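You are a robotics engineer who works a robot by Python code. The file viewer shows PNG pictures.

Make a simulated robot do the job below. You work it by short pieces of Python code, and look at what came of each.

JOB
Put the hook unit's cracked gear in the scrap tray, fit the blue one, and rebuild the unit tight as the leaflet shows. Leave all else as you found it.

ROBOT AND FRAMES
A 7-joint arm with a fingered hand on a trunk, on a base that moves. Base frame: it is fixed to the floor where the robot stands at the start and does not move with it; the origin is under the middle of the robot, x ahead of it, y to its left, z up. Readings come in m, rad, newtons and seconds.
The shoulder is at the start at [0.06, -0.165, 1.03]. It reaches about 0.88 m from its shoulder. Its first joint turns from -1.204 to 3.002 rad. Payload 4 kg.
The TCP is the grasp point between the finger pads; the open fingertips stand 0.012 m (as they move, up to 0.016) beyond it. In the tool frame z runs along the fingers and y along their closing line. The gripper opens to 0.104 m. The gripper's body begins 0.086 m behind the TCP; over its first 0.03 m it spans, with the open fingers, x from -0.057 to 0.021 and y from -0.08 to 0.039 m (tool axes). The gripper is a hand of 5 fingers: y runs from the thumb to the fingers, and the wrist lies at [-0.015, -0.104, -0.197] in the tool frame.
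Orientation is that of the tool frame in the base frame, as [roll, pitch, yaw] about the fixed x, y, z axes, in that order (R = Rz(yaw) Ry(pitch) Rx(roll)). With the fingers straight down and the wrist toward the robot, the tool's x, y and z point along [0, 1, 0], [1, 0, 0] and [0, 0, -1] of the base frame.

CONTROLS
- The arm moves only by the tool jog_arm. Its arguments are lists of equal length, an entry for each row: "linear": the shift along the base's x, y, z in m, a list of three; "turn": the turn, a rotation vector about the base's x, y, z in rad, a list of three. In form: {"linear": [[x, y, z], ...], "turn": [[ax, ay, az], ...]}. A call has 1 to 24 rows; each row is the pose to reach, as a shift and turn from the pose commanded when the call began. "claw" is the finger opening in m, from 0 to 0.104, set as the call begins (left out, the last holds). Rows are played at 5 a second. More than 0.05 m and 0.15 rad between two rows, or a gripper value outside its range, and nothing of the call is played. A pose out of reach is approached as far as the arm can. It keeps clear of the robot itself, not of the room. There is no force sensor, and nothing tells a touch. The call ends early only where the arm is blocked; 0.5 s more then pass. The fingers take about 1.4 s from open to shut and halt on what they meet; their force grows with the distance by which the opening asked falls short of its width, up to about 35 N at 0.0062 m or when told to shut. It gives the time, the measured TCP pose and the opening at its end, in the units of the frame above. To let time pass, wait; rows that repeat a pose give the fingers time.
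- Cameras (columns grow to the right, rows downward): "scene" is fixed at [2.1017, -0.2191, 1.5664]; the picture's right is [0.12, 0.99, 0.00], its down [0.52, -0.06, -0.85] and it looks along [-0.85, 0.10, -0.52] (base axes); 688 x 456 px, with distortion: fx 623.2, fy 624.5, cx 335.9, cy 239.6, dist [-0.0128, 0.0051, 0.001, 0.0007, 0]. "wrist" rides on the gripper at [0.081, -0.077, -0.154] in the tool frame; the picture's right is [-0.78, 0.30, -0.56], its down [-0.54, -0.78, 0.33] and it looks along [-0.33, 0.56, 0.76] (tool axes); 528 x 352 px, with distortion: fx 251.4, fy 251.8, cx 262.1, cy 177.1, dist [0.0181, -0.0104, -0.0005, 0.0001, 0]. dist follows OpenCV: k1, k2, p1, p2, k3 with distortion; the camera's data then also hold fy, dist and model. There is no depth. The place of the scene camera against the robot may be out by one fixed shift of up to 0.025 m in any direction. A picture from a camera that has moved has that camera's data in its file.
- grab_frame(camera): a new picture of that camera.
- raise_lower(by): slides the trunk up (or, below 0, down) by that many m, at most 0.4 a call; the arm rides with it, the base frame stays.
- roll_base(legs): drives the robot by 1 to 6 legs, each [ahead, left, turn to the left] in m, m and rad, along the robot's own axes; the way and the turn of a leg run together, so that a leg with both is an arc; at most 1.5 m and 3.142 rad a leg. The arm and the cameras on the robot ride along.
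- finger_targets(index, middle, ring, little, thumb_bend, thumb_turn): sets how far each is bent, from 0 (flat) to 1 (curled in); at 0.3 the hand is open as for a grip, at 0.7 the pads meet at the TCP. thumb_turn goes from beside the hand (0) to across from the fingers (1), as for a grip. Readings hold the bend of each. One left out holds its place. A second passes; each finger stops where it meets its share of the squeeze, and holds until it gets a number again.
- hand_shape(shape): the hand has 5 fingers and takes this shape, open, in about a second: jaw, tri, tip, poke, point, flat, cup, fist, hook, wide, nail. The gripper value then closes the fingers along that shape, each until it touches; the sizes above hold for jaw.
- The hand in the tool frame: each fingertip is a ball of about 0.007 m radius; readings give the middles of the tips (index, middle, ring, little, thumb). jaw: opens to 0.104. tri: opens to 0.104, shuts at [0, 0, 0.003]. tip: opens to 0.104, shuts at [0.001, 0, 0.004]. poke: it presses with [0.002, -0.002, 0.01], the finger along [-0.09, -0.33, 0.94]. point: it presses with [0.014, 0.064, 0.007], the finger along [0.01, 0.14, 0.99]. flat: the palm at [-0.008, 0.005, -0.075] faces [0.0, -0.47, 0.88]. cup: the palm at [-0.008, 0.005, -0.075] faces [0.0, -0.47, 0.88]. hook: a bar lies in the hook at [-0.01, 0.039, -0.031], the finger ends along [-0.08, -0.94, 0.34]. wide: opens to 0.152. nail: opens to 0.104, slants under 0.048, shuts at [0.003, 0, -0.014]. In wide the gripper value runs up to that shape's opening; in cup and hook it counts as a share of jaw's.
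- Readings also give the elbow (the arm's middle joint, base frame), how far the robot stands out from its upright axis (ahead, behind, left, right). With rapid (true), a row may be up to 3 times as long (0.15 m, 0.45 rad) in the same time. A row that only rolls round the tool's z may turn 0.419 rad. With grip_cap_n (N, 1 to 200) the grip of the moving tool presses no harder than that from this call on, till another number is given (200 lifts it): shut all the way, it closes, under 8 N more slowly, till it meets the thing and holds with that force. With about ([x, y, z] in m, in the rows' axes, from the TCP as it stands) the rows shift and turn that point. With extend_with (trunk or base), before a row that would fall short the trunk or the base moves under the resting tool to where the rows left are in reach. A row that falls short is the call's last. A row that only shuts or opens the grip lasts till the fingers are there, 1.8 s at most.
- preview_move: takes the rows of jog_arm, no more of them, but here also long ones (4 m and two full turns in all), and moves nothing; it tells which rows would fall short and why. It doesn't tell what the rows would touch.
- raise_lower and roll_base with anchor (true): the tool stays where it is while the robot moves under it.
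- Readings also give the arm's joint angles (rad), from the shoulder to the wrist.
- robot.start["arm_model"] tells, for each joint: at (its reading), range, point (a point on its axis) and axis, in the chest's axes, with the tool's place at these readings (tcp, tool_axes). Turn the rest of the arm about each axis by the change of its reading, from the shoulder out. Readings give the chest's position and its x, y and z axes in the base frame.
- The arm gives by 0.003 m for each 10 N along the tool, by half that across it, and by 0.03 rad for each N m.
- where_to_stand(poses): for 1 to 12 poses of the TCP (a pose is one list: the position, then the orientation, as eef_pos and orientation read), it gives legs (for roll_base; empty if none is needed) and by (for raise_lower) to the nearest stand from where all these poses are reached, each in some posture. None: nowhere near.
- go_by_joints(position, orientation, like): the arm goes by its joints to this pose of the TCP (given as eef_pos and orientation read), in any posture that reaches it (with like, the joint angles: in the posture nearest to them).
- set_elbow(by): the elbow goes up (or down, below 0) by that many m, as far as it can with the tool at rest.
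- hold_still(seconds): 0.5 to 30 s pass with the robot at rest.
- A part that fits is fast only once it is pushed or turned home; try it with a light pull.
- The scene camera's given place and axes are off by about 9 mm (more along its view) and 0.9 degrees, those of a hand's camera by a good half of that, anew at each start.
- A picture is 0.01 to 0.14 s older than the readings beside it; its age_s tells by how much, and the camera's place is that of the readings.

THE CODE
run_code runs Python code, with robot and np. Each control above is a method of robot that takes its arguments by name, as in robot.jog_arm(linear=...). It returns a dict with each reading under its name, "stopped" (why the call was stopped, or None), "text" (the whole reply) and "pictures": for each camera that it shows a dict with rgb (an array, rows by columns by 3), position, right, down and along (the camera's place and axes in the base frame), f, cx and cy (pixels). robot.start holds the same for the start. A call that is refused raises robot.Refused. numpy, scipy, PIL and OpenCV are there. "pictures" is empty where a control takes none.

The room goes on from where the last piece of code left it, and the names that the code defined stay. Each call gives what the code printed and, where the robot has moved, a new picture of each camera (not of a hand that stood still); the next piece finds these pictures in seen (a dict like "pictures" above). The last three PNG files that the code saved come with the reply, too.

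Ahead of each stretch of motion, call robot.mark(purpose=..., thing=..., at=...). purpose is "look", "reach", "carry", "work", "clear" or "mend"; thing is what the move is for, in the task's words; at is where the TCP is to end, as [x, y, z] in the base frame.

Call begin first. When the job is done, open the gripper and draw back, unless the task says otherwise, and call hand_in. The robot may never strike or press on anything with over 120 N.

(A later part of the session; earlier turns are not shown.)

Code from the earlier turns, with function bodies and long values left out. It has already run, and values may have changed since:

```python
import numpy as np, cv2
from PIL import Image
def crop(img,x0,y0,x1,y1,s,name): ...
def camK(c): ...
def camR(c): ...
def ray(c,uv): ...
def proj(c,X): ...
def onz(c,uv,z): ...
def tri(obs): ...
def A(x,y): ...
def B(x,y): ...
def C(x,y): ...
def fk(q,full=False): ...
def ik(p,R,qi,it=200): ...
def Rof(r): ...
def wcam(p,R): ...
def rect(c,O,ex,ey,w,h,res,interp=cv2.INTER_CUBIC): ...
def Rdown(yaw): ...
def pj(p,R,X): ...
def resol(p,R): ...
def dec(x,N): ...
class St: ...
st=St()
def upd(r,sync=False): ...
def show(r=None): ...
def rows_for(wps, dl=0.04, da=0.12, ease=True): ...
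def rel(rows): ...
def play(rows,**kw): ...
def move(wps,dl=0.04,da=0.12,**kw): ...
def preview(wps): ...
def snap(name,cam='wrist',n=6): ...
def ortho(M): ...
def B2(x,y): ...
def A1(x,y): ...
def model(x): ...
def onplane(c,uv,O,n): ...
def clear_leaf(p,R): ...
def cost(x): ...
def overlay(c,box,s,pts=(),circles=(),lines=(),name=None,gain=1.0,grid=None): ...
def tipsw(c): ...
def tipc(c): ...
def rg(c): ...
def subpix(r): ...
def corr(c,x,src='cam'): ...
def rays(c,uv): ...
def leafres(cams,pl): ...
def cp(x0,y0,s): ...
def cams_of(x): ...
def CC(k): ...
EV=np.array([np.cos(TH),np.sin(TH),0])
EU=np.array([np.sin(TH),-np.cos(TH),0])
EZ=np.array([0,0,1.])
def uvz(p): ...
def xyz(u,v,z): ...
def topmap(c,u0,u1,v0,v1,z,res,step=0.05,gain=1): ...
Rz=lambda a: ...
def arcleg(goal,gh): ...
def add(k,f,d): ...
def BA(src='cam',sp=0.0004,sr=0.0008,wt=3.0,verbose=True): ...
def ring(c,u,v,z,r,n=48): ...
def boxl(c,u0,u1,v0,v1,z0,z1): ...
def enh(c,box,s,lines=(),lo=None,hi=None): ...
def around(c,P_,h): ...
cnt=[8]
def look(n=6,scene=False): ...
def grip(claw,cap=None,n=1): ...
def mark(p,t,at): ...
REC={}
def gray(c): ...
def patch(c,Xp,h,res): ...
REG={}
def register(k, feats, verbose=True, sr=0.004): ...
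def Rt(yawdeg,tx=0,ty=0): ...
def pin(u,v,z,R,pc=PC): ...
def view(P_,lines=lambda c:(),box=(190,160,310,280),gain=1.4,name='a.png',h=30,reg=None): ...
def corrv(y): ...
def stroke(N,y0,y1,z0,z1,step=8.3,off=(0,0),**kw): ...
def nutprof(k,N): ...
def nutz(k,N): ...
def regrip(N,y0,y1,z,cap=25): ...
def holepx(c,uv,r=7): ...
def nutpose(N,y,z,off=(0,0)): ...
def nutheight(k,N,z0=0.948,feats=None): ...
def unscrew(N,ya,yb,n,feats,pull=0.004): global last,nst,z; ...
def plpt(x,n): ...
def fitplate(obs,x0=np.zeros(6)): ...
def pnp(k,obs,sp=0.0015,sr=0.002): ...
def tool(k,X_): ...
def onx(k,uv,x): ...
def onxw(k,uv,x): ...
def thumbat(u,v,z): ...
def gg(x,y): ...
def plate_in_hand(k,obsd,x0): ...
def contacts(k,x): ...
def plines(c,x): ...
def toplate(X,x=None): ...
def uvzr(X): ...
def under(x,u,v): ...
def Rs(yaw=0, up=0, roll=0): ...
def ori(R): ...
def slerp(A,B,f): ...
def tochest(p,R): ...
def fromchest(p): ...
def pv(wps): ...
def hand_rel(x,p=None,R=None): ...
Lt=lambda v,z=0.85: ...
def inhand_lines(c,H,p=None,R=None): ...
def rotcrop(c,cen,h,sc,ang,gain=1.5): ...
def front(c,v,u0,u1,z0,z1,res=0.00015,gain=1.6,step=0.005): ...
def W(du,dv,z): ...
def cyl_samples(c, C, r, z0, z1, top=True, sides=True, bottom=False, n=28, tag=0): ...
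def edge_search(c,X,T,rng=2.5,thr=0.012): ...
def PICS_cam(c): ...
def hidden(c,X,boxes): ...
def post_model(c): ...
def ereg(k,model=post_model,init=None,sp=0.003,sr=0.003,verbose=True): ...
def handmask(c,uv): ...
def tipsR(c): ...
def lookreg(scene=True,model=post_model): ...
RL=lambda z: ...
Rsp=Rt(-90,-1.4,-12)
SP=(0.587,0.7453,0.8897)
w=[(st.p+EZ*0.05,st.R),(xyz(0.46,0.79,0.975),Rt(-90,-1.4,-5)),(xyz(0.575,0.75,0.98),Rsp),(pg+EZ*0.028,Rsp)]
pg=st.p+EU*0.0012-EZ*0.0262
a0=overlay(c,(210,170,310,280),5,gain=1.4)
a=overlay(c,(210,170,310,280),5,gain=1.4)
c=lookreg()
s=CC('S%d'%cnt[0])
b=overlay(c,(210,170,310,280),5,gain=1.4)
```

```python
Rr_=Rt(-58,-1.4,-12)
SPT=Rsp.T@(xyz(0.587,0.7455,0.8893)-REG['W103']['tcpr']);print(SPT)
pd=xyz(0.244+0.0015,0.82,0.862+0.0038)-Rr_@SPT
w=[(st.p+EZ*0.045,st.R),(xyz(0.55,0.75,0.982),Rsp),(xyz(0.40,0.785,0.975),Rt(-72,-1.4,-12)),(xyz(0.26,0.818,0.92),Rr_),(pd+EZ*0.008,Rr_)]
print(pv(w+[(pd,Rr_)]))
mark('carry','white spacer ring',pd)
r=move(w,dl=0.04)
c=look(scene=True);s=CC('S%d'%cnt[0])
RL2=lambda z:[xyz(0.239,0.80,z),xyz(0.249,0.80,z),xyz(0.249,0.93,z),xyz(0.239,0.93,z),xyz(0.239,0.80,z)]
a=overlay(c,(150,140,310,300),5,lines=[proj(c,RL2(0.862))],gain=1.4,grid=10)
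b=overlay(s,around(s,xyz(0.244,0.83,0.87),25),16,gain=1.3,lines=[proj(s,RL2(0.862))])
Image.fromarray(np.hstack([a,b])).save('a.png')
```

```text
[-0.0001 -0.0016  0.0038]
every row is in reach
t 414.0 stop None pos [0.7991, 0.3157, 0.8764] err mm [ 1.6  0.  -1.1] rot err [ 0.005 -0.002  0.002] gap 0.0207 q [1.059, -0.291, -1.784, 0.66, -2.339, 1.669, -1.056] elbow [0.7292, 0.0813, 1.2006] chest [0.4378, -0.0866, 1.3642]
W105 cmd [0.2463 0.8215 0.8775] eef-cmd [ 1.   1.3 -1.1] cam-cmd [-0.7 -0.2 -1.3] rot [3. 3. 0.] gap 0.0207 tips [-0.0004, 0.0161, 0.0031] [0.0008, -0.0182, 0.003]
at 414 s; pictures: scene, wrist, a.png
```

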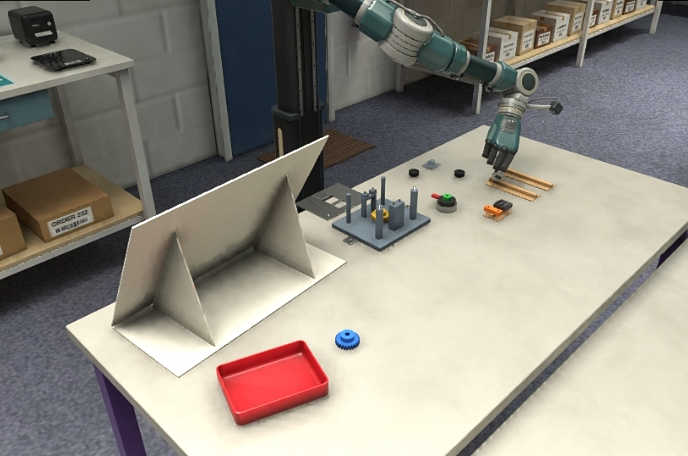

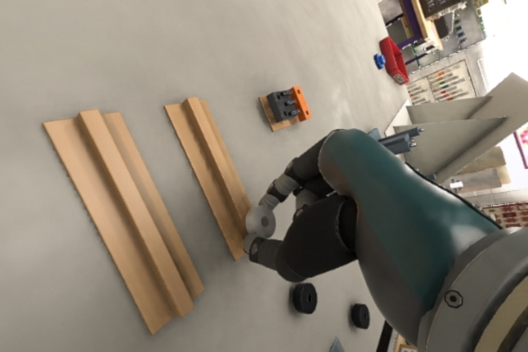

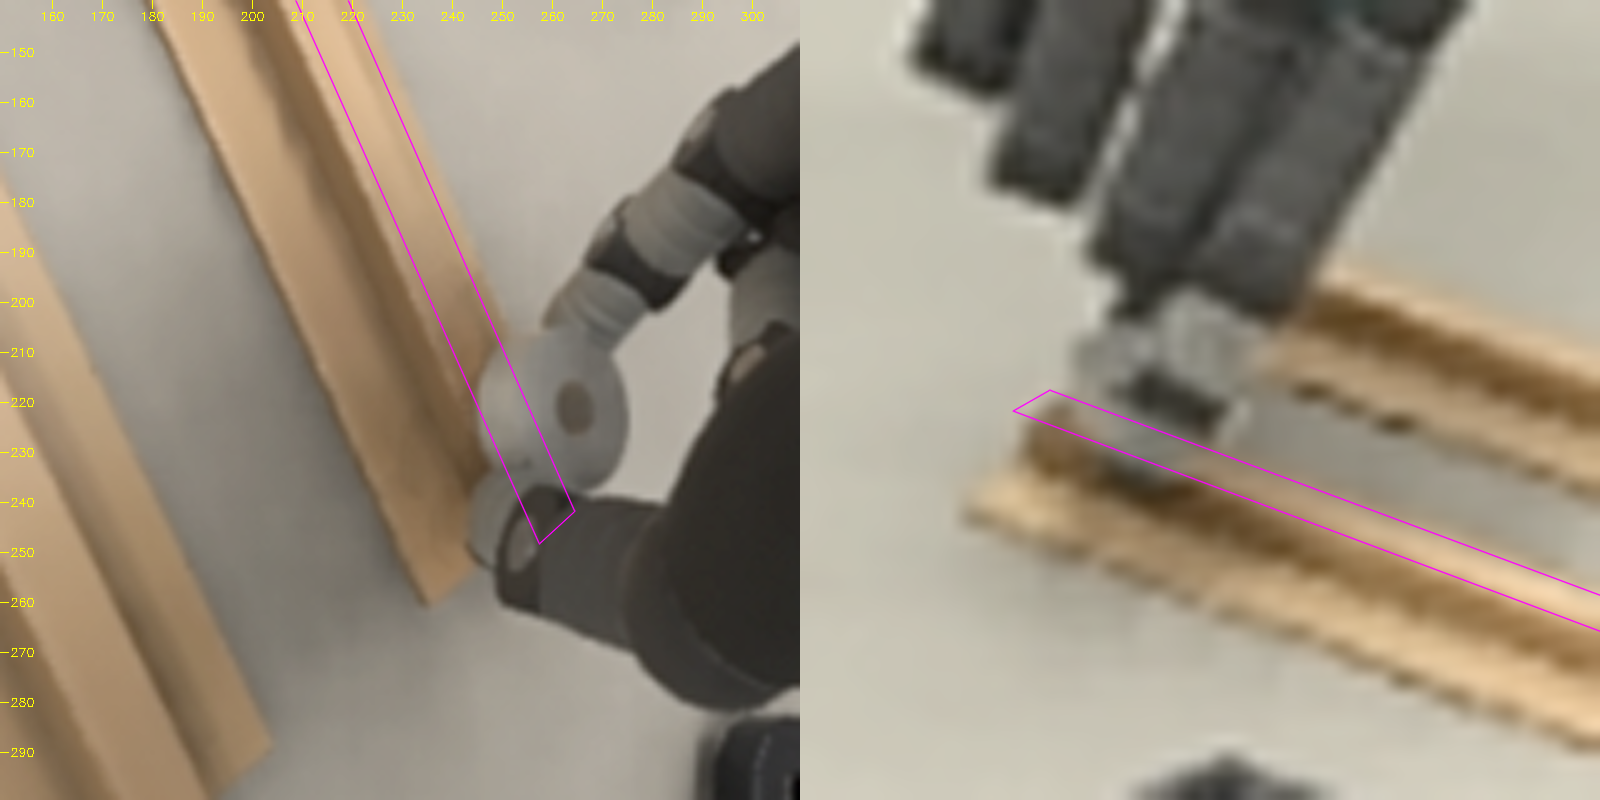

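```python
pd=st.p-EZ*0.008-EU*0.0008
mark('carry','white spacer ring',pd)
r=move([(pd,st.R)],dl=0.004)
c=look(scene=False);REC['sp_rest']=('W%d'%cnt[0],st.p.copy(),st.R.copy());a=overlay(c,(210,170,310,280),6,gain=1.4)
mark('clear','white spacer ring',pd+EZ*0.04)
r=grip(0.040,None,1)
c=look(scene=True);s=CC('S%d'%cnt[0]);b=overlay(c,(210,170,310,280),6,gain=1.4)
Image.fromarray(np.hstack([a,b])).save('a.png')
s=snap('S107b','scene',12);s=CC('S107b')
a=overlay(s,around(s,xyz(0.914,0.965,0.86),20),20,gain=1.3)
b=overlay(s,around(s,xyz(0.587,0.7453,0.885),20),20,gain=1.3)
Image.fromarray(np.hstack([a,b])).save('b.png')
```

```text
t 415.0 stop None pos [0.7974, 0.3169, 0.8695] err mm [ 0.4  0.6 -0. ] rot err [ 0.005 -0.002  0.002] gap 0.0207 q [1.045, -0.312, -1.791, 0.618, -2.342, 1.649, -1.065] elbow [0.7209, 0.0869, 1.1988] chest [0.4376, -0.0864, 1.3642]
W106 cmd [0.2455 0.8215 0.8695] eef-cmd [-0.2  0.7 -0. ] cam-cmd [-0.2 -1.2 -0.3] rot [3. 1. 1.] gap 0.0207 tips [-0.0004, 0.0161, 0.0031] [0.0008, -0.0182, 0.003]
gap 0.0397 bend [0.54, 0.93, 0.96, 0.96, 0.54, 1.0] None
W107 cmd [0.2455 0.8215 0.8695] eef-cmd [-0.2  0.7 -0. ] cam-cmd [-0.3 -1.2 -0.2] rot [3. 1. 1.] gap 0.0397 tips [0.0, 0.0263, 0.0042] [0.0004, -0.0282, 0.0029]
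at 417 s; pictures: scene, wrist, a.png, b.png
```

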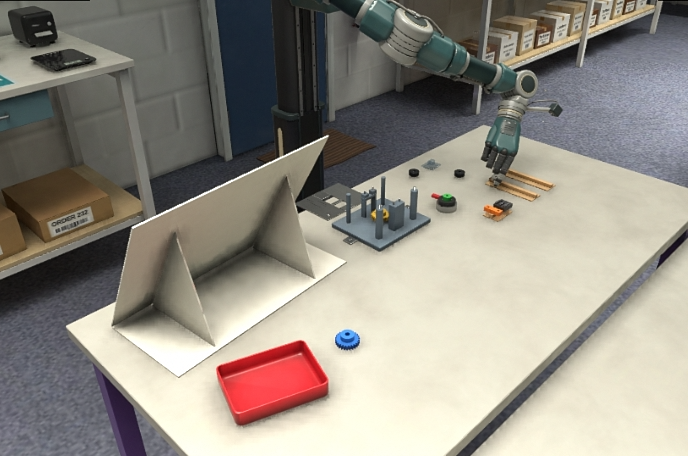

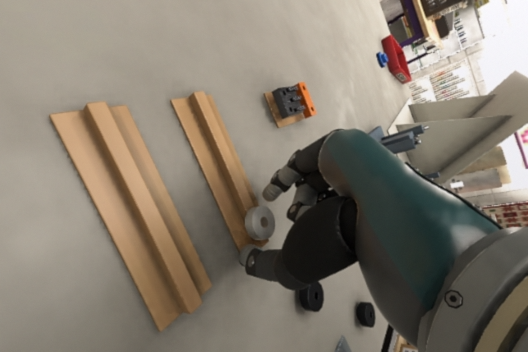

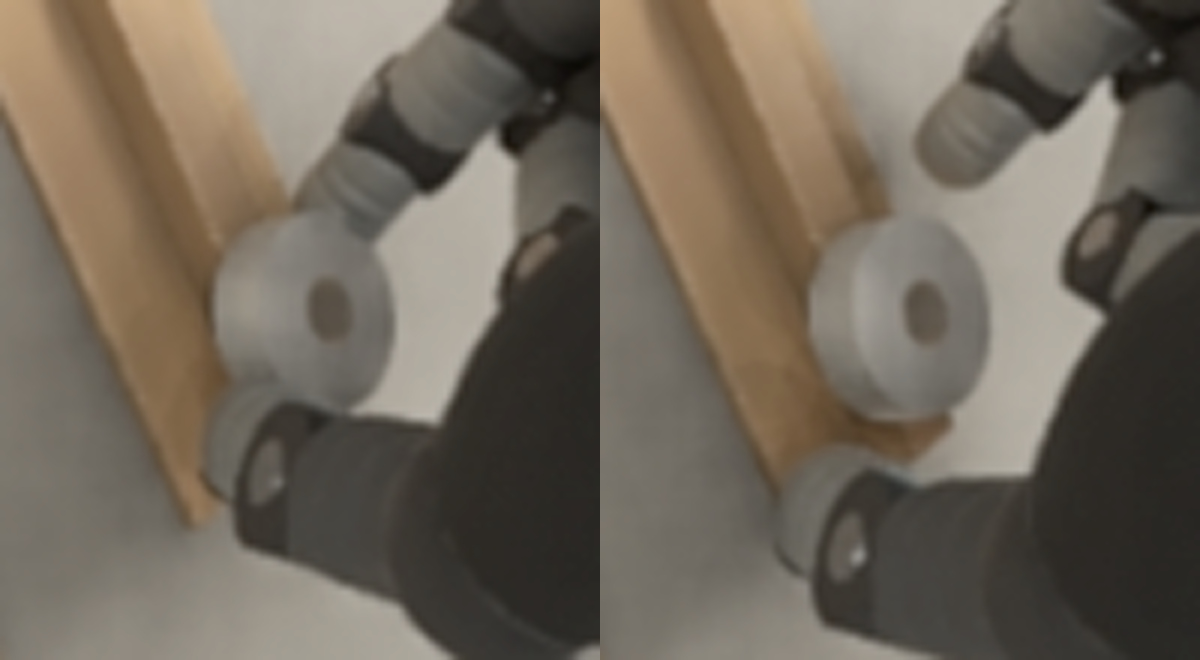

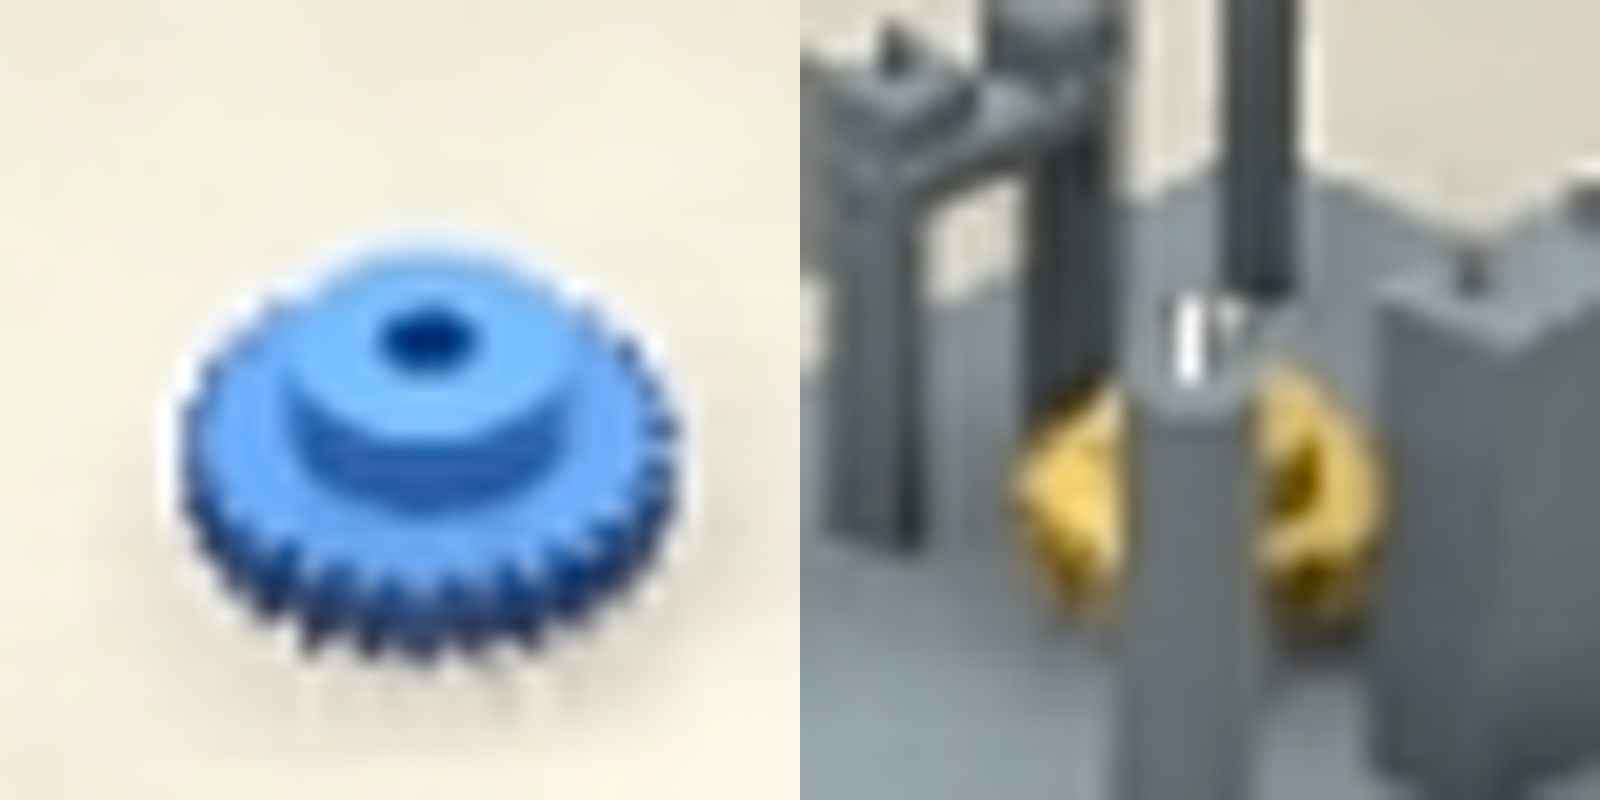

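```python
rx,ry,rh=st.r['robot x, y, heading'];B=uvz(np.array([rx,ry,0]));print(B)
sq=lambda u0,u1,v0,v1,z:proj(s,[xyz(u0,v0,z),xyz(u1,v0,z),xyz(u1,v1,z),xyz(u0,v1,z),xyz(u0,v0,z)])
overlay(s,(240,40,380,220),5,lines=[sq(B[0]-0.06,B[0]+0.06,B[1]-0.06,B[1]+0.06,z) for z in(0.85,0.95,1.05)]+[proj(s,[xyz(B[0],B[1],0.7),xyz(B[0],B[1],1.2)])],name='a.png',gain=1.8)
Image.fromarray(np.hstack([topmap(s,0.86,1.18,0.84,1.06,z,0.0005,0.02) for z in (0.85,0.88)])).save('b.png')
overlay(CC('W82'),(120,0,280,70),8,name='c.png')
```

```text
[0.3403 0.287  0.    ]
at 417 s; pictures: a.png, b.png, c.png
```

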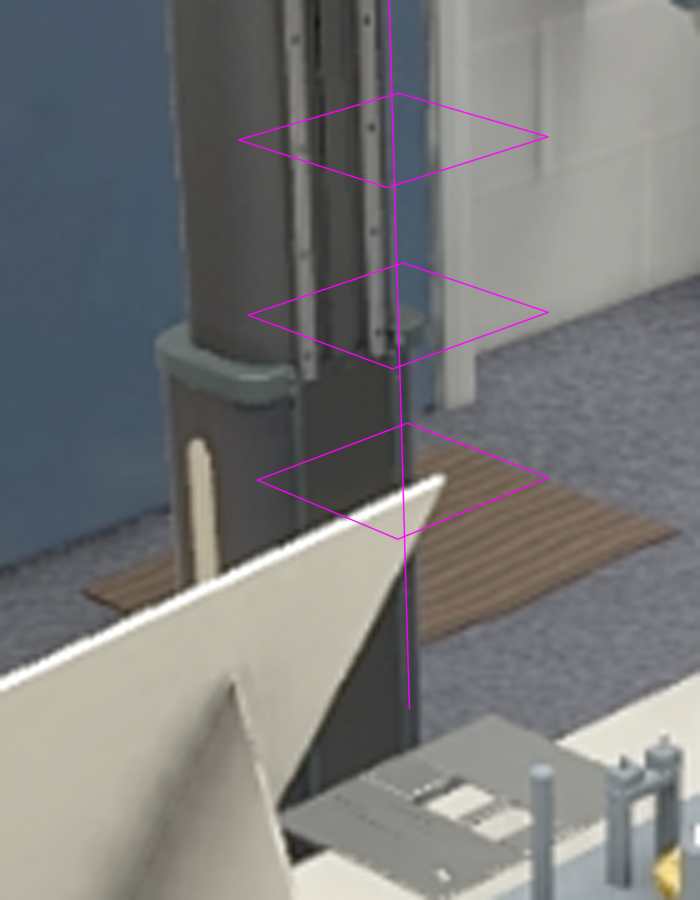

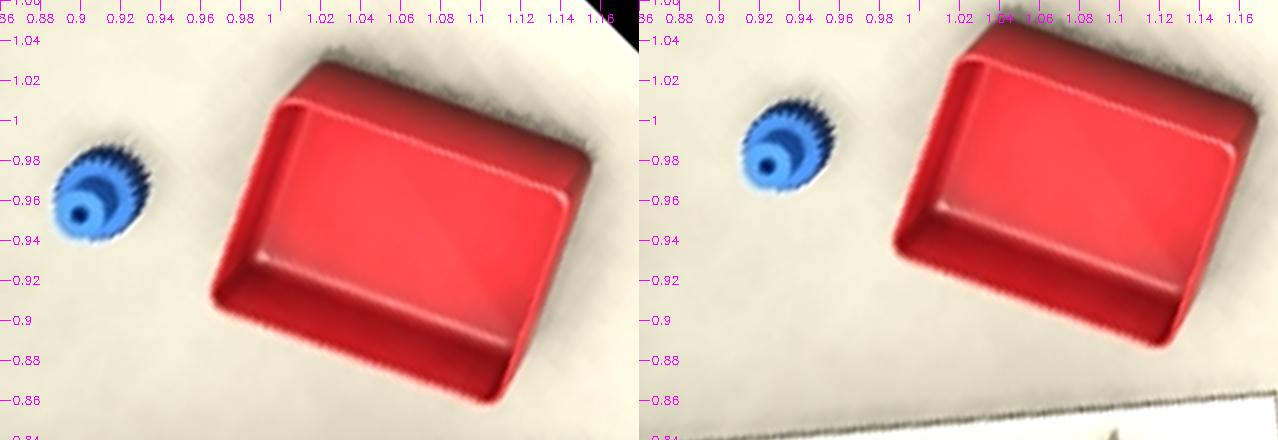

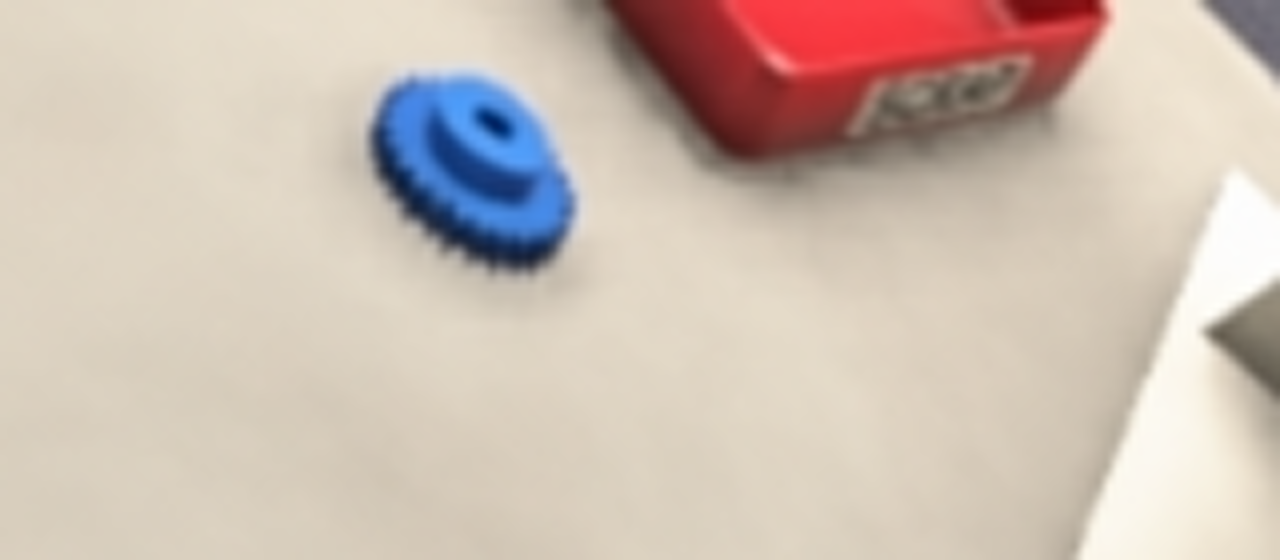

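```python
LF=[xyz(0.7505,0.756,1.115),xyz(1.169,0.792,1.115),xyz(1.183,0.635,0.85),xyz(0.764,0.60,0.85)]
a_,b_=np.meshgrid(np.linspace(0,1,43),np.linspace(0,1,31))
LP=((1-b_)[...,None]*((1-a_)[...,None]*LF[0]+a_[...,None]*LF[1])+b_[...,None]*((1-a_)[...,None]*LF[3]+a_[...,None]*LF[2])).reshape(-1,3)
def segd(A,Bp,P=LP):
    d=Bp-A;t=np.clip((P-A)@d/(d@d),0,1);return np.linalg.norm(P-A-t[:,None]*d,axis=1).min()
def clear(q,ch,CA):
    t,R_,pts,_=fk(q,True);Pw=[CA@p+ch for p in pts];tw=CA@t+ch;Rw=CA@R_
    cam=tw+Rw@np.array([0.081,-0.077,-0.154])
    return dict(upper=segd(Pw[1],Pw[3])-0.06,elbow=segd(Pw[3],Pw[4])-0.07,fore=segd(Pw[4],Pw[5])-0.055,hand=segd(Pw[5],tw+Rw@[-0.015,0.01,-0.06])-0.055,cam=segd(cam,cam+1e-3)-0.035)
CA0=np.array(st.r['chest axes']).T;ch0=np.array(st.r['chest position'])
targets=[('unit',(0.587,0.7453,0.88),-90),('unit',(0.587,0.7453,0.88),-70),('gear',(0.914,0.965,0.863),-70),('gear',(0.914,0.965,0.863),-45),('tray',(1.055,0.966,0.866),-70),('tray',(1.055,0.966,0.866),-100)]
for ub,vb,dz in[(0.52,0.42,0.03),(0.56,0.45,0.03),(0.60,0.47,0.03),(0.56,0.45,0)]:
    ch=ch0+EU*(ub-B[0])+EV*(vb-B[1])+EZ*dz;print(ub,vb,dz)
    for n,p,yaw in targets:
        R_=Rt(yaw,-1.4,-22);q,e1,e2=ik(CA0.T@(xyz(*p)-ch),CA0.T@R_,[1.3,0.62,-2.04,1.53,-1.98,1.62,-0.55],30)
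        cl=clear(q,ch,CA0);print('  ',n,yaw,np.round(q,2),round(e1*1e3),'elbow',uvz(CA0@fk(q,True)[2][3]+ch),min(cl,key=cl.get),round(min(cl.values()),3))
```

```text
0.52 0.42 0.03
   unit -90 [ 1.1   0.25 -2.01  1.53 -1.81  1.76 -0.23] 0 elbow [0.7491 0.773  1.2343] elbow 0.032
   unit -70 [ 1.12  0.2  -2.11  1.61 -1.97  1.77 -0.39] 0 elbow [0.7331 0.7793 1.2401] elbow 0.044
   gear -70 [ 1.17  0.53 -2.1   0.83 -2.05  1.24 -1.35] 0 elbow [0.84   0.7543 1.2684] elbow 0.041
   gear -45 [ 1.25  0.66 -2.23  1.14 -2.33  1.06 -1.38] 0 elbow [0.8777 0.7405 1.2946] fore 0.041
   tray -70 [ 1.04  0.52 -2.03  0.3  -1.9   0.98 -1.8 ] 0 elbow [0.8359 0.7382 1.234 ] elbow 0.014
   tray -100 [ 1.01  0.42 -1.96  0.05 -1.72  1.27 -1.65] 48 elbow [0.8048 0.7457 1.2202] elbow 0.014
0.56 0.45 0.03
   unit -90 [ 1.05  0.16 -2.    1.53 -1.79  1.79 -0.13] 0 elbow [0.759  0.8003 1.2202] elbow 0.029
   unit -70 [ 1.08  0.1  -2.09  1.6  -1.94  1.81 -0.3 ] 0 elbow [0.7393 0.8052 1.2256] elbow 0.04
   gear -70 [ 1.2   0.57 -2.13  1.06 -2.09  1.33 -1.19] 0 elbow [0.8907 0.7825 1.2787] elbow 0.057
   gear -45 [ 1.27  0.66 -2.25  1.31 -2.38  1.17 -1.25] 0 elbow [0.9185 0.7717 1.2995] elbow 0.052
   tray -70 [ 1.16  0.69 -2.12  0.82 -2.06  1.1  -1.45] 0 elbow [0.9269 0.7556 1.2771] elbow 0.041
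   tray -100 [ 1.    0.38 -1.97  0.05 -1.73  1.31 -1.61] 13 elbow [0.8319 0.778  1.2151] elbow 0.024
0.6 0.47 0.03
   unit -90 [ 1.02  0.06 -1.98  1.48 -1.77  1.81 -0.08] 0 elbow [0.7648 0.8155 1.2089] elbow 0.028
   unit -70 [ 1.04 -0.   -2.08  1.54 -1.91  1.84 -0.25] 0 elbow [0.7433 0.8183 1.2143] elbow 0.037
   gear -70 [ 1.21  0.55 -2.13  1.18 -2.1   1.4  -1.07] 0 elbow [0.9259 0.8059 1.28  ] elbow 0.067
   gear -45 [ 1.27  0.63 -2.26  1.41 -2.38  1.26 -1.15] 0 elbow [0.9487 0.7982 1.2981] elbow 0.06
   tray -70 [ 1.2   0.73 -2.15  1.03 -2.12  1.19 -1.3 ] 0 elbow [0.9767 0.7728 1.2892] elbow 0.053
   tray -100 [ 1.09  0.55 -2.    0.54 -1.8   1.38 -1.31] 0 elbow [0.9234 0.7929 1.2498] elbow 0.052
0.56 0.45 0
   unit -90 [ 1.11  0.18 -1.98  1.62 -1.74  1.82 -0.09] 0 elbow [0.7664 0.8081 1.206 ] elbow 0.022
   unit -70 [ 1.13  0.12 -2.07  1.69 -1.89  1.85 -0.27] 0 elbow [0.7453 0.8137 1.2121] elbow 0.033
   gear -70 [ 1.27  0.62 -2.13  1.17 -2.09  1.38 -1.18] 0 elbow [0.9058 0.7809 1.2701] elbow 0.051
   gear -45 [ 1.34  0.71 -2.25  1.4  -2.37  1.22 -1.26] 0 elbow [0.9319 0.7679 1.2899] elbow 0.044
   tray -70 [ 1.24  0.76 -2.13  0.95 -2.08  1.16 -1.44] 0 elbow [0.9446 0.7507 1.2717] elbow 0.036
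   tray -100 [ 1.07  0.43 -1.97  0.16 -1.76  1.36 -1.58] 0 elbow [0.8486 0.784  1.2064] elbow 0.019
at 417 s; pictures: none, as the robot has not moved
```

```python
targets=[('gear',(0.914,0.965,0.863),-90),('gear',(0.914,0.965,0.863),-70),('gear',(0.914,0.965,0.863),-45),('tray',(1.06,0.966,0.866),-70),('tray',(1.06,0.966,0.866),-100)]
for ub,vb,dz in[(0.66,0.44,0.04),(0.70,0.45,0.04),(0.70,0.49,0.04),(0.76,0.47,0.04)]:
    ch=ch0+EU*(ub-B[0])+EV*(vb-B[1])+EZ*dz;print(ub,vb,dz)
    for n,p,yaw in targets:
        R_=Rt(yaw,-1.4,-20);q,e1,e2=ik(CA0.T@(xyz(*p)-ch),CA0.T@R_,[1.3,0.62,-2.04,1.53,-1.98,1.62,-0.55],30)
        cl=clear(q,ch,CA0);print('  ',n,yaw,np.round(q,2),round(e1*1e3),'elbow',uvz(CA0@fk(q,True)[2][3]+ch),{k:round(float(v),3) for k,v in cl.items() if v<0.1})
print(st.r['trunk travel left (down, up)'])
```

```text
0.66 0.44 0.04
   gear -90 [ 1.13  0.31 -2.01  0.77 -1.89  1.51 -1.01] 0 elbow [0.9092 0.7938 1.2558] {'upper': 0.083, 'elbow': 0.055, 'fore': 0.075}
   gear -70 [ 1.18  0.39 -2.1   1.03 -2.07  1.41 -1.07] 0 elbow [0.9352 0.7927 1.272 ] {'upper': 0.098, 'elbow': 0.056, 'fore': 0.071}
   gear -45 [ 1.23  0.47 -2.22  1.28 -2.33  1.27 -1.15] 0 elbow [0.963  0.7887 1.2911] {'elbow': 0.052, 'fore': 0.056}
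   tray -70 [ 1.18  0.6  -2.12  0.96 -2.1   1.22 -1.26] 0 elbow [1.0014 0.7637 1.2844] {'elbow': 0.045, 'fore': 0.056}
   tray -100 [ 1.06  0.38 -1.97  0.38 -1.8   1.4  -1.3 ] 0 elbow [0.9323 0.7781 1.2416] {'upper': 0.067, 'elbow': 0.039, 'fore': 0.059}
0.7 0.45 0.04
   gear -90 [ 1.13  0.27 -2.01  0.82 -1.88  1.55 -0.93] 0 elbow [0.9355 0.8069 1.2545] {'upper': 0.084, 'elbow': 0.06, 'fore': 0.081}
   gear -70 [ 1.17  0.33 -2.09  1.06 -2.05  1.46 -1.  ] 0 elbow [0.9571 0.8076 1.2687] {'upper': 0.097, 'elbow': 0.061, 'fore': 0.076}
   gear -45 [ 1.23  0.41 -2.21  1.31 -2.31  1.33 -1.1 ] 0 elbow [0.9821 0.8062 1.2866] {'elbow': 0.056, 'fore': 0.062}
   tray -70 [ 1.19  0.58 -2.13  1.06 -2.11  1.29 -1.16] 0 elbow [1.0351 0.7787 1.2864] {'elbow': 0.051, 'fore': 0.062}
   tray -100 [ 1.11  0.44 -1.99  0.63 -1.82  1.46 -1.12] 0 elbow [0.9892 0.7889 1.2559] {'upper': 0.081, 'elbow': 0.051, 'fore': 0.069}
0.7 0.49 0.04
   gear -90 [ 1.14  0.37 -2.03  1.07 -1.9   1.57 -0.78] 0 elbow [0.9687 0.8408 1.2627] {'elbow': 0.081}
   gear -70 [ 1.18  0.4  -2.12  1.25 -2.08  1.5  -0.88] 0 elbow [0.9801 0.8417 1.274 ] {'elbow': 0.08, 'fore': 0.095}
   gear -45 [ 1.23  0.45 -2.24  1.46 -2.35  1.39 -0.99] 0 elbow [0.9973 0.8406 1.2891] {'elbow': 0.072, 'fore': 0.077}
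   tray -70 [ 1.21  0.67 -2.16  1.25 -2.17  1.32 -1.04] 0 elbow [1.0599 0.8053 1.296 ] {'elbow': 0.066, 'fore': 0.077}
   tray -100 [ 1.14  0.58 -2.02  0.93 -1.85  1.47 -0.95] 0 elbow [1.0331 0.814  1.2735] {'elbow': 0.071, 'fore': 0.088}
0.76 0.47 0.04
   gear -90 [ 1.12  0.2  -2.    0.89 -1.86  1.61 -0.81] 0 elbow [0.9715 0.8298 1.2507] {'upper': 0.086, 'elbow': 0.068, 'fore': 0.091}
   gear -70 [ 1.16  0.24 -2.09  1.1  -2.03  1.54 -0.9 ] 0 elbow [0.9868 0.8327 1.2623] {'upper': 0.098, 'elbow': 0.07, 'fore': 0.086}
   gear -45 [ 1.21  0.3  -2.2   1.33 -2.27  1.43 -1.02] 0 elbow [1.0073 0.8346 1.2782] {'elbow': 0.065, 'fore': 0.073}
   tray -70 [ 1.2   0.53 -2.13  1.19 -2.12  1.39 -1.02] 0 elbow [1.0808 0.807  1.2857] {'elbow': 0.061, 'fore': 0.074}
   tray -100 [ 1.13  0.45 -2.    0.86 -1.83  1.53 -0.92] 0 elbow [1.0524 0.8115 1.2636] {'upper': 0.092, 'elbow': 0.063, 'fore': 0.082}
[-0.858, 0.052]
at 417 s; pictures: none, as the robot has not moved
```

```python
Rg_=Rt(-90,-1.4,-20)
GE=(0.587,0.7453,0.8748)
pg=pin(*(np.array(GE)+[0.0012,0.0008,0.0012]),Rg_)
w=[(xyz(0.29,0.81,0.945),Rt(-62,-1.4,-13)),(xyz(0.42,0.78,0.98),Rt(-76,-1.4,-16)),(xyz(0.575,0.75,0.98),Rg_),(pg+EZ*0.03,Rg_)]
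print(pv([(st.p+EZ*0.025,st.R)]+w+[(pg,Rg_)]))
mark('reach','cracked gear',pg)
r=move([(st.p+EZ*0.025,st.R)]+w,dl=0.04,claw=0.054)
c=lookreg()
print([uvz(t) for t in tipsR(c)[[0,4]]])
overlay(c,(100,90,350,330),4,pts=c['edges'][1],name='a.png',gain=1.4)
Image.fromarray(np.hstack([topmap(c,0.555,0.62,0.705,0.785,z,0.00015,0.01,1.3) for z in (0.8855,0.8775)])).save('b.png')
s=CC('S%d'%cnt[0]);overlay(s,(340,140,430,230),9,name='c.png',gain=1.4)
```

```text
every row is in reach
t 420.3 stop None pos [0.9522, 0.0007, 0.9099] err mm [0.8 0.6 0.9] rot err [-0.     0.003  0.001] gap 0.0533 q [1.386, 0.565, -2.126, 1.443, -1.812, 1.641, -0.693] elbow [0.9195, -0.1328, 1.2999] chest [0.4405, -0.0871, 1.3626]
W108 cmd [0.5894 0.7469 0.909 ] eef-cmd [-0.   1.   0.9] cam-cmd [-0.3 -1.2  0.8] rot [-4. -2.  1.] gap 0.0533 tips [0.0006, 0.0334, 0.0043] [-0.0005, -0.0358, 0.0031]
W108 n 204 med 0.42 tcp [0.5895 0.7473 0.9092] -cmd [0.1 0.5 0.2] rot [ 9.  6. -0.]
[array([0.623 , 0.7467, 0.9055]), array([0.5538, 0.7455, 0.9058])]
at 420 s; pictures: scene, wrist, a.png, b.png, c.png
```

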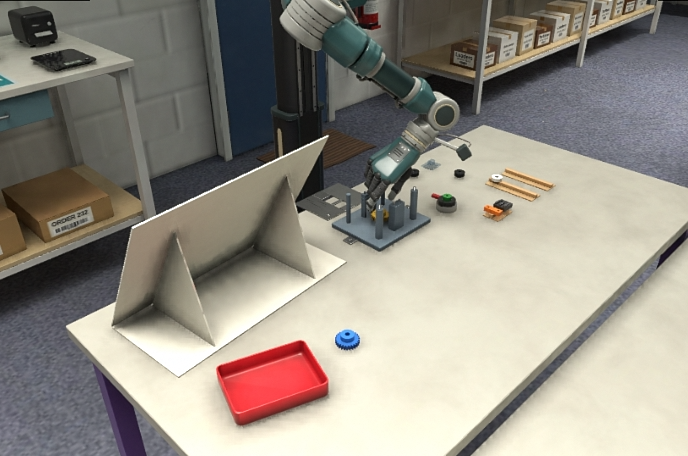

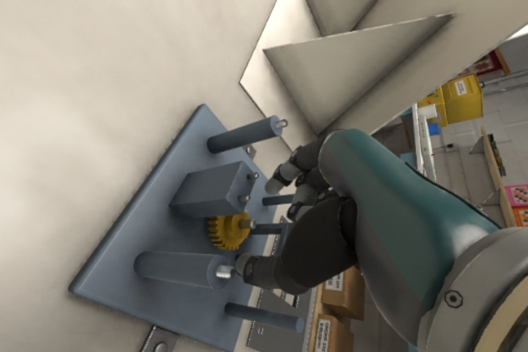

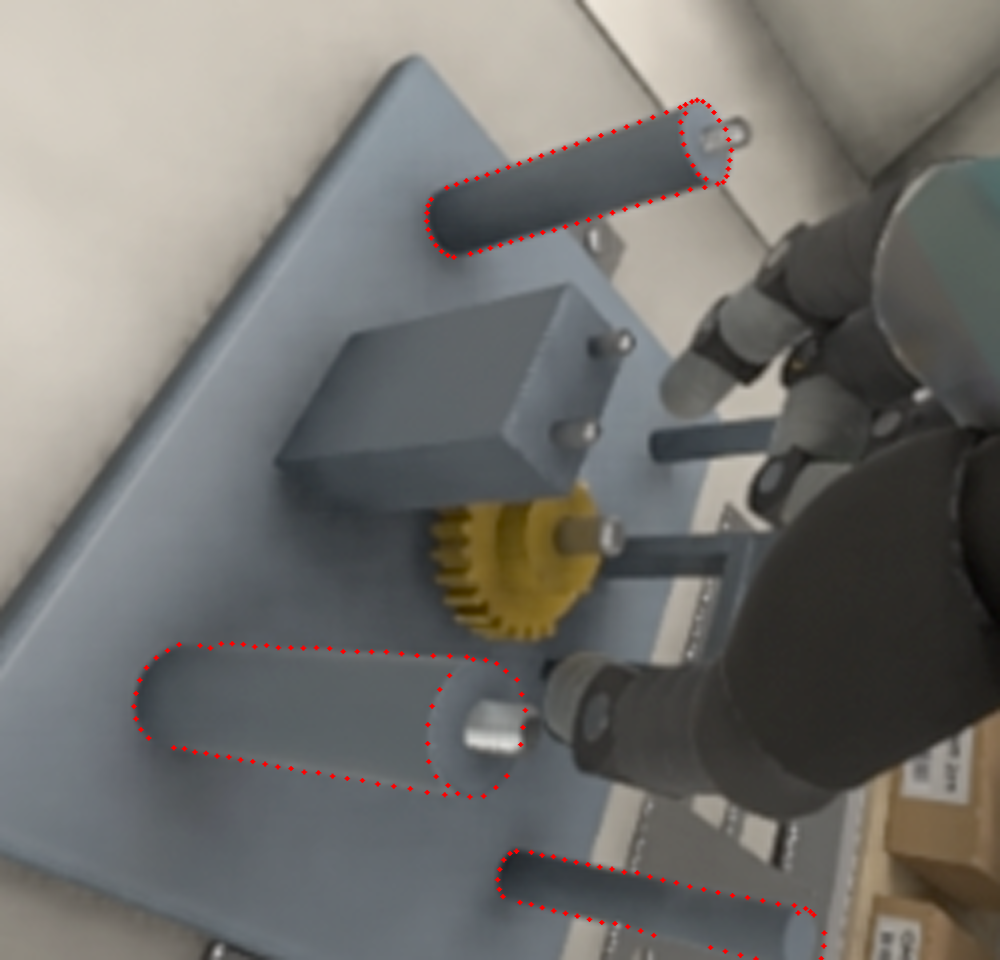

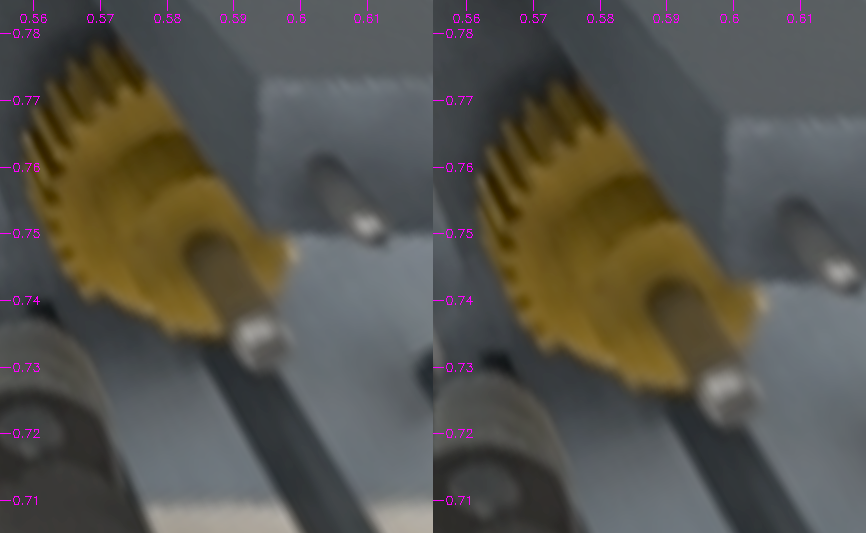

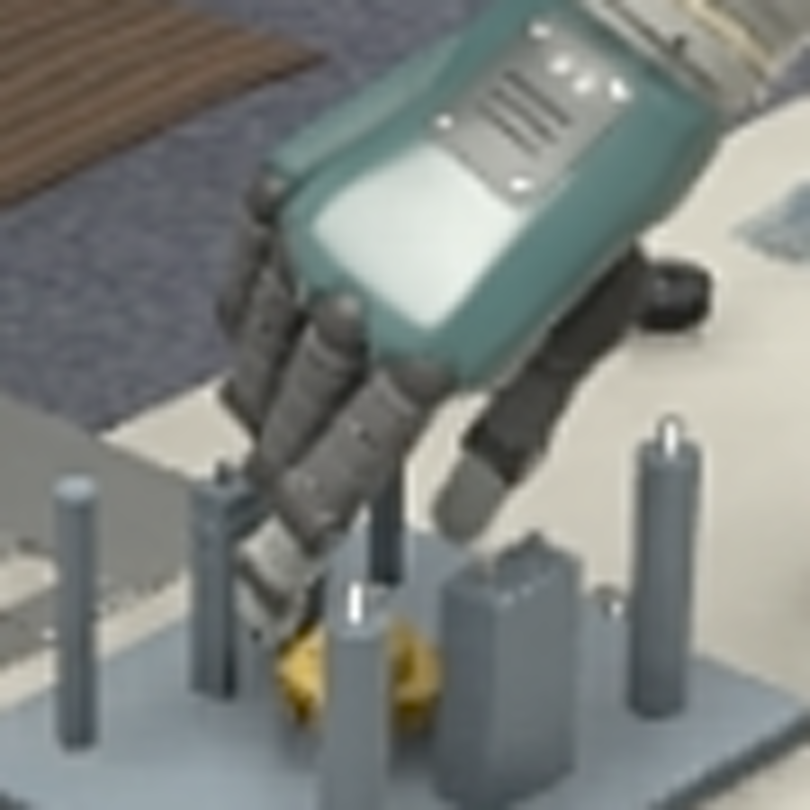

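```python
pg=st.p-EU*0.001-EV*0.0005-EZ*0.0303
mark('reach','cracked gear',pg)
r=move([(pg,Rg_)],dl=0.011)
c=lookreg();print([uvz(t) for t in tipsR(c)[[0,4]]]);a0=overlay(c,(210,170,310,280),5,gain=1.6)
s=CC('S%d'%cnt[0]);overlay(s,(340,150,430,240),9,name='c.png',gain=1.4)
ok=abs(c['tcpr'][2]-st.p[2])<0.003 and not r['stopped']
if ok:
    r=grip(0.0,14,1)
    c=lookreg();REC['gear_unit']=('W%d'%cnt[0],st.p.copy(),st.R.copy(),st.r['finger_gap'])
    print([uvz(t) for t in tipsR(c)[[0,4]]])
    a=overlay(c,(210,170,310,280),5,gain=1.6)
    mark('carry','cracked gear',xyz(1.06,0.966,0.866))
    r=move([(st.p+EZ*0.034,st.R)],dl=0.009)
    c=lookreg();s=CC('S%d'%cnt[0])
    b=overlay(c,(210,170,310,280),5,gain=1.6)
    Image.fromarray(np.hstack([a0,a,b])).save('a.png')
    overlay(s,(350,170,410,230),12,name='b.png',gain=1.5)
```

```text
t 421.4 stop None pos [0.9497, 0.0, 0.8788] err mm [-0.7 -0.6  0.1] rot err [-0.004  0.005  0.002] gap 0.0533 q [1.321, 0.529, -2.133, 1.368, -1.829, 1.595, -0.698] elbow [0.9102, -0.1241, 1.2801] chest [0.4405, -0.087, 1.3627]
W109 cmd [0.5884 0.7464 0.8787] eef-cmd [-0.  -0.9  0.1] cam-cmd [-0.  -2.7  0.2] rot [-5. -1.  3.] gap 0.0533 tips [0.0006, 0.0334, 0.0043] [-0.0005, -0.0358, 0.0031]
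W109 n 173 med 0.45 tcp [0.5881 0.7459 0.8789] -cmd [-0.3 -0.5  0.3] rot [-3.  7. -3.]
[array([0.6216, 0.7451, 0.8752]), array([0.5524, 0.7441, 0.8756])]
gap 0.036 bend [0.57, 0.97, 0.98, 0.99, 0.56, 1.0] None
W110 cmd [0.5884 0.7464 0.8787] eef-cmd [ 0.2 -1.5 -0.7] cam-cmd [-0.3 -2.7  0. ] rot [-5. -3.  2.] gap 0.036 tips [-0.0001, 0.0227, 0.0038] [-0.0011, -0.0257, 0.0031]
W110 n 181 med 0.46 tcp [0.5887 0.7455 0.8783] -cmd [ 0.3 -0.8 -0.3] rot [-7.  2. -2.]
[array([0.6115, 0.7442, 0.8753]), array([0.5631, 0.7433, 0.8753])]
t 425.0 stop None pos [0.9497, -0.0004, 0.913] err mm [-0.7 -1.   0.3] rot err [-0.005  0.003  0.002] gap 0.0345 q [1.389, 0.574, -2.121, 1.463, -1.812, 1.649, -0.684] elbow [0.9161, -0.1344, 1.3015] chest [0.4405, -0.0871, 1.3627]
W111 cmd [0.5884 0.7464 0.9127] eef-cmd [ 0.3 -1.2  0.3] cam-cmd [ 0.5 -3.1  0.8] rot [-4. -1.  1.] gap 0.0345 tips [-0.0007, 0.023, 0.0041] [0.0, -0.0262, 0.0022]
W111 n 209 med 0.34 tcp [0.5891 0.7446 0.9131] -cmd [ 0.7 -1.7  0.5] rot [-2.  7.  2.]
at 425 s; pictures: scene, wrist, c.png, a.png, b.png
```

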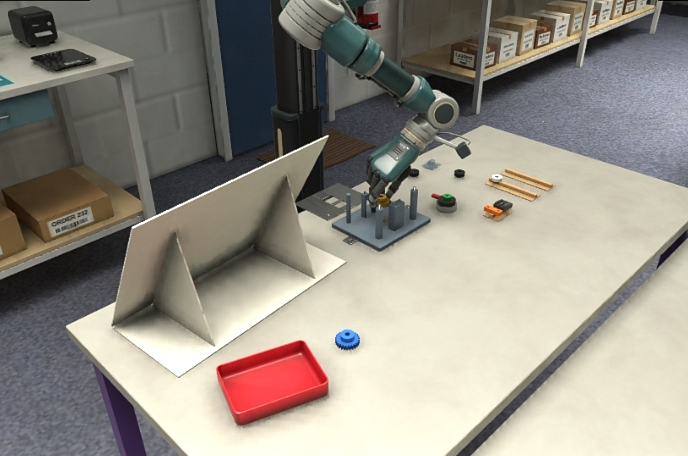

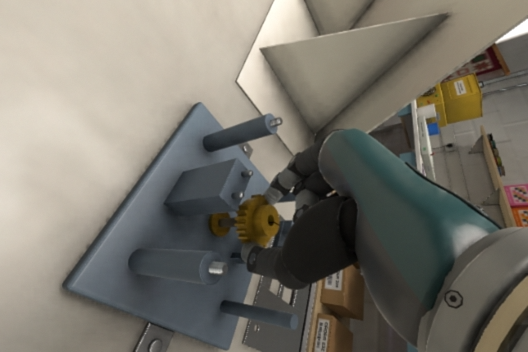

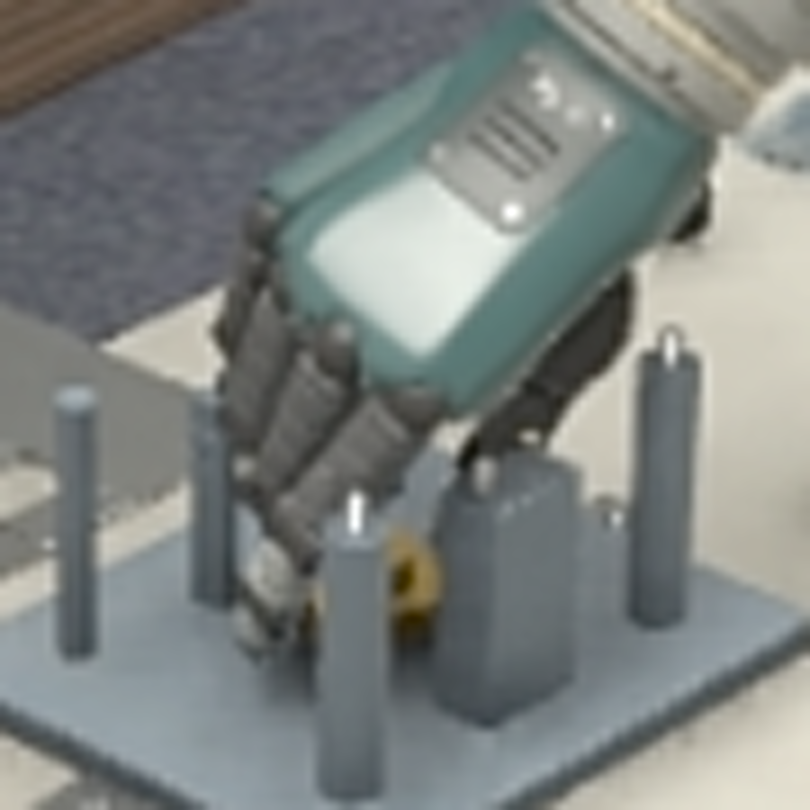

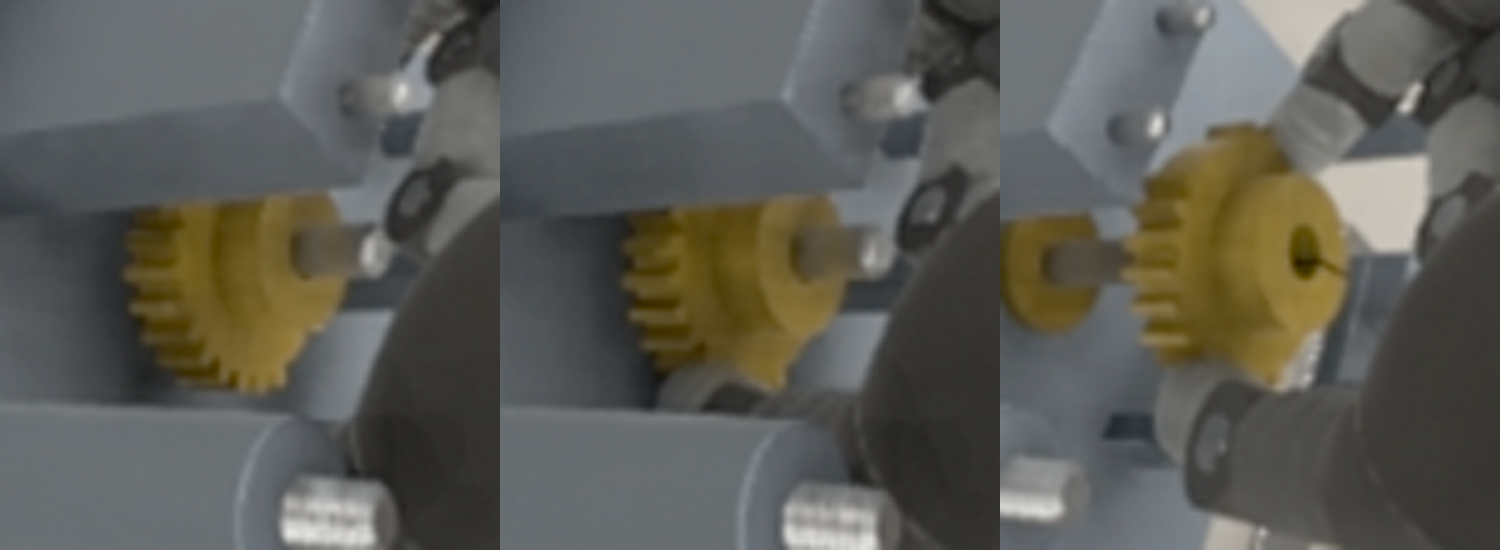

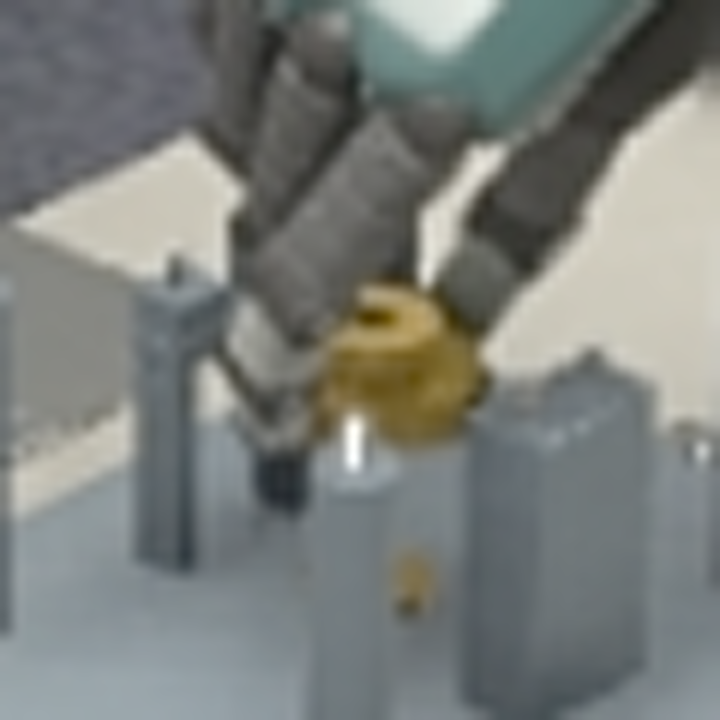

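```python
Rc_=Rt(-80,-1.4,-20)
w=[(st.p+EZ*0.06,st.R),(xyz(0.60,0.78,1.0),Rt(-86,-1.4,-20)),(xyz(0.63,0.83,1.0),Rc_)]
print(pv(w))
mark('carry','cracked gear',xyz(1.06,0.966,0.866))
r=move(w,dl=0.035)
q=np.array(r['joint angles']);ch0=np.array(r['chest position']);CA0=np.array(r['chest axes']).T
for f_ in np.linspace(0,1,9):
    cl=clear(q,ch0+EZ*0.04+f_*(EU*0.36+EV*0.19),CA0);print(round(f_,2),{k:round(float(v),3) for k,v in cl.items() if v<0.12})
```

```text
every row is in reach
t 426.7 stop None pos [1.0407, 0.0182, 1.0007] err mm [-1.1 -1.5  0.7] rot err [ 0.    -0.002  0.003] gap 0.0345 q [1.557, 0.6, -2.105, 1.363, -1.861, 1.681, -1.044] elbow [0.9247, -0.1383, 1.3491] chest [0.4409, -0.087, 1.3627]
0.0 {'hand': 0.084}
0.12 {'hand': 0.069}
0.25 {'hand': 0.073}
0.38 {'hand': 0.092}
0.5 {'hand': 0.112}
0.62 {}
0.75 {}
0.88 {}
1.0 {}
at 427 s; pictures: scene, wrist
```

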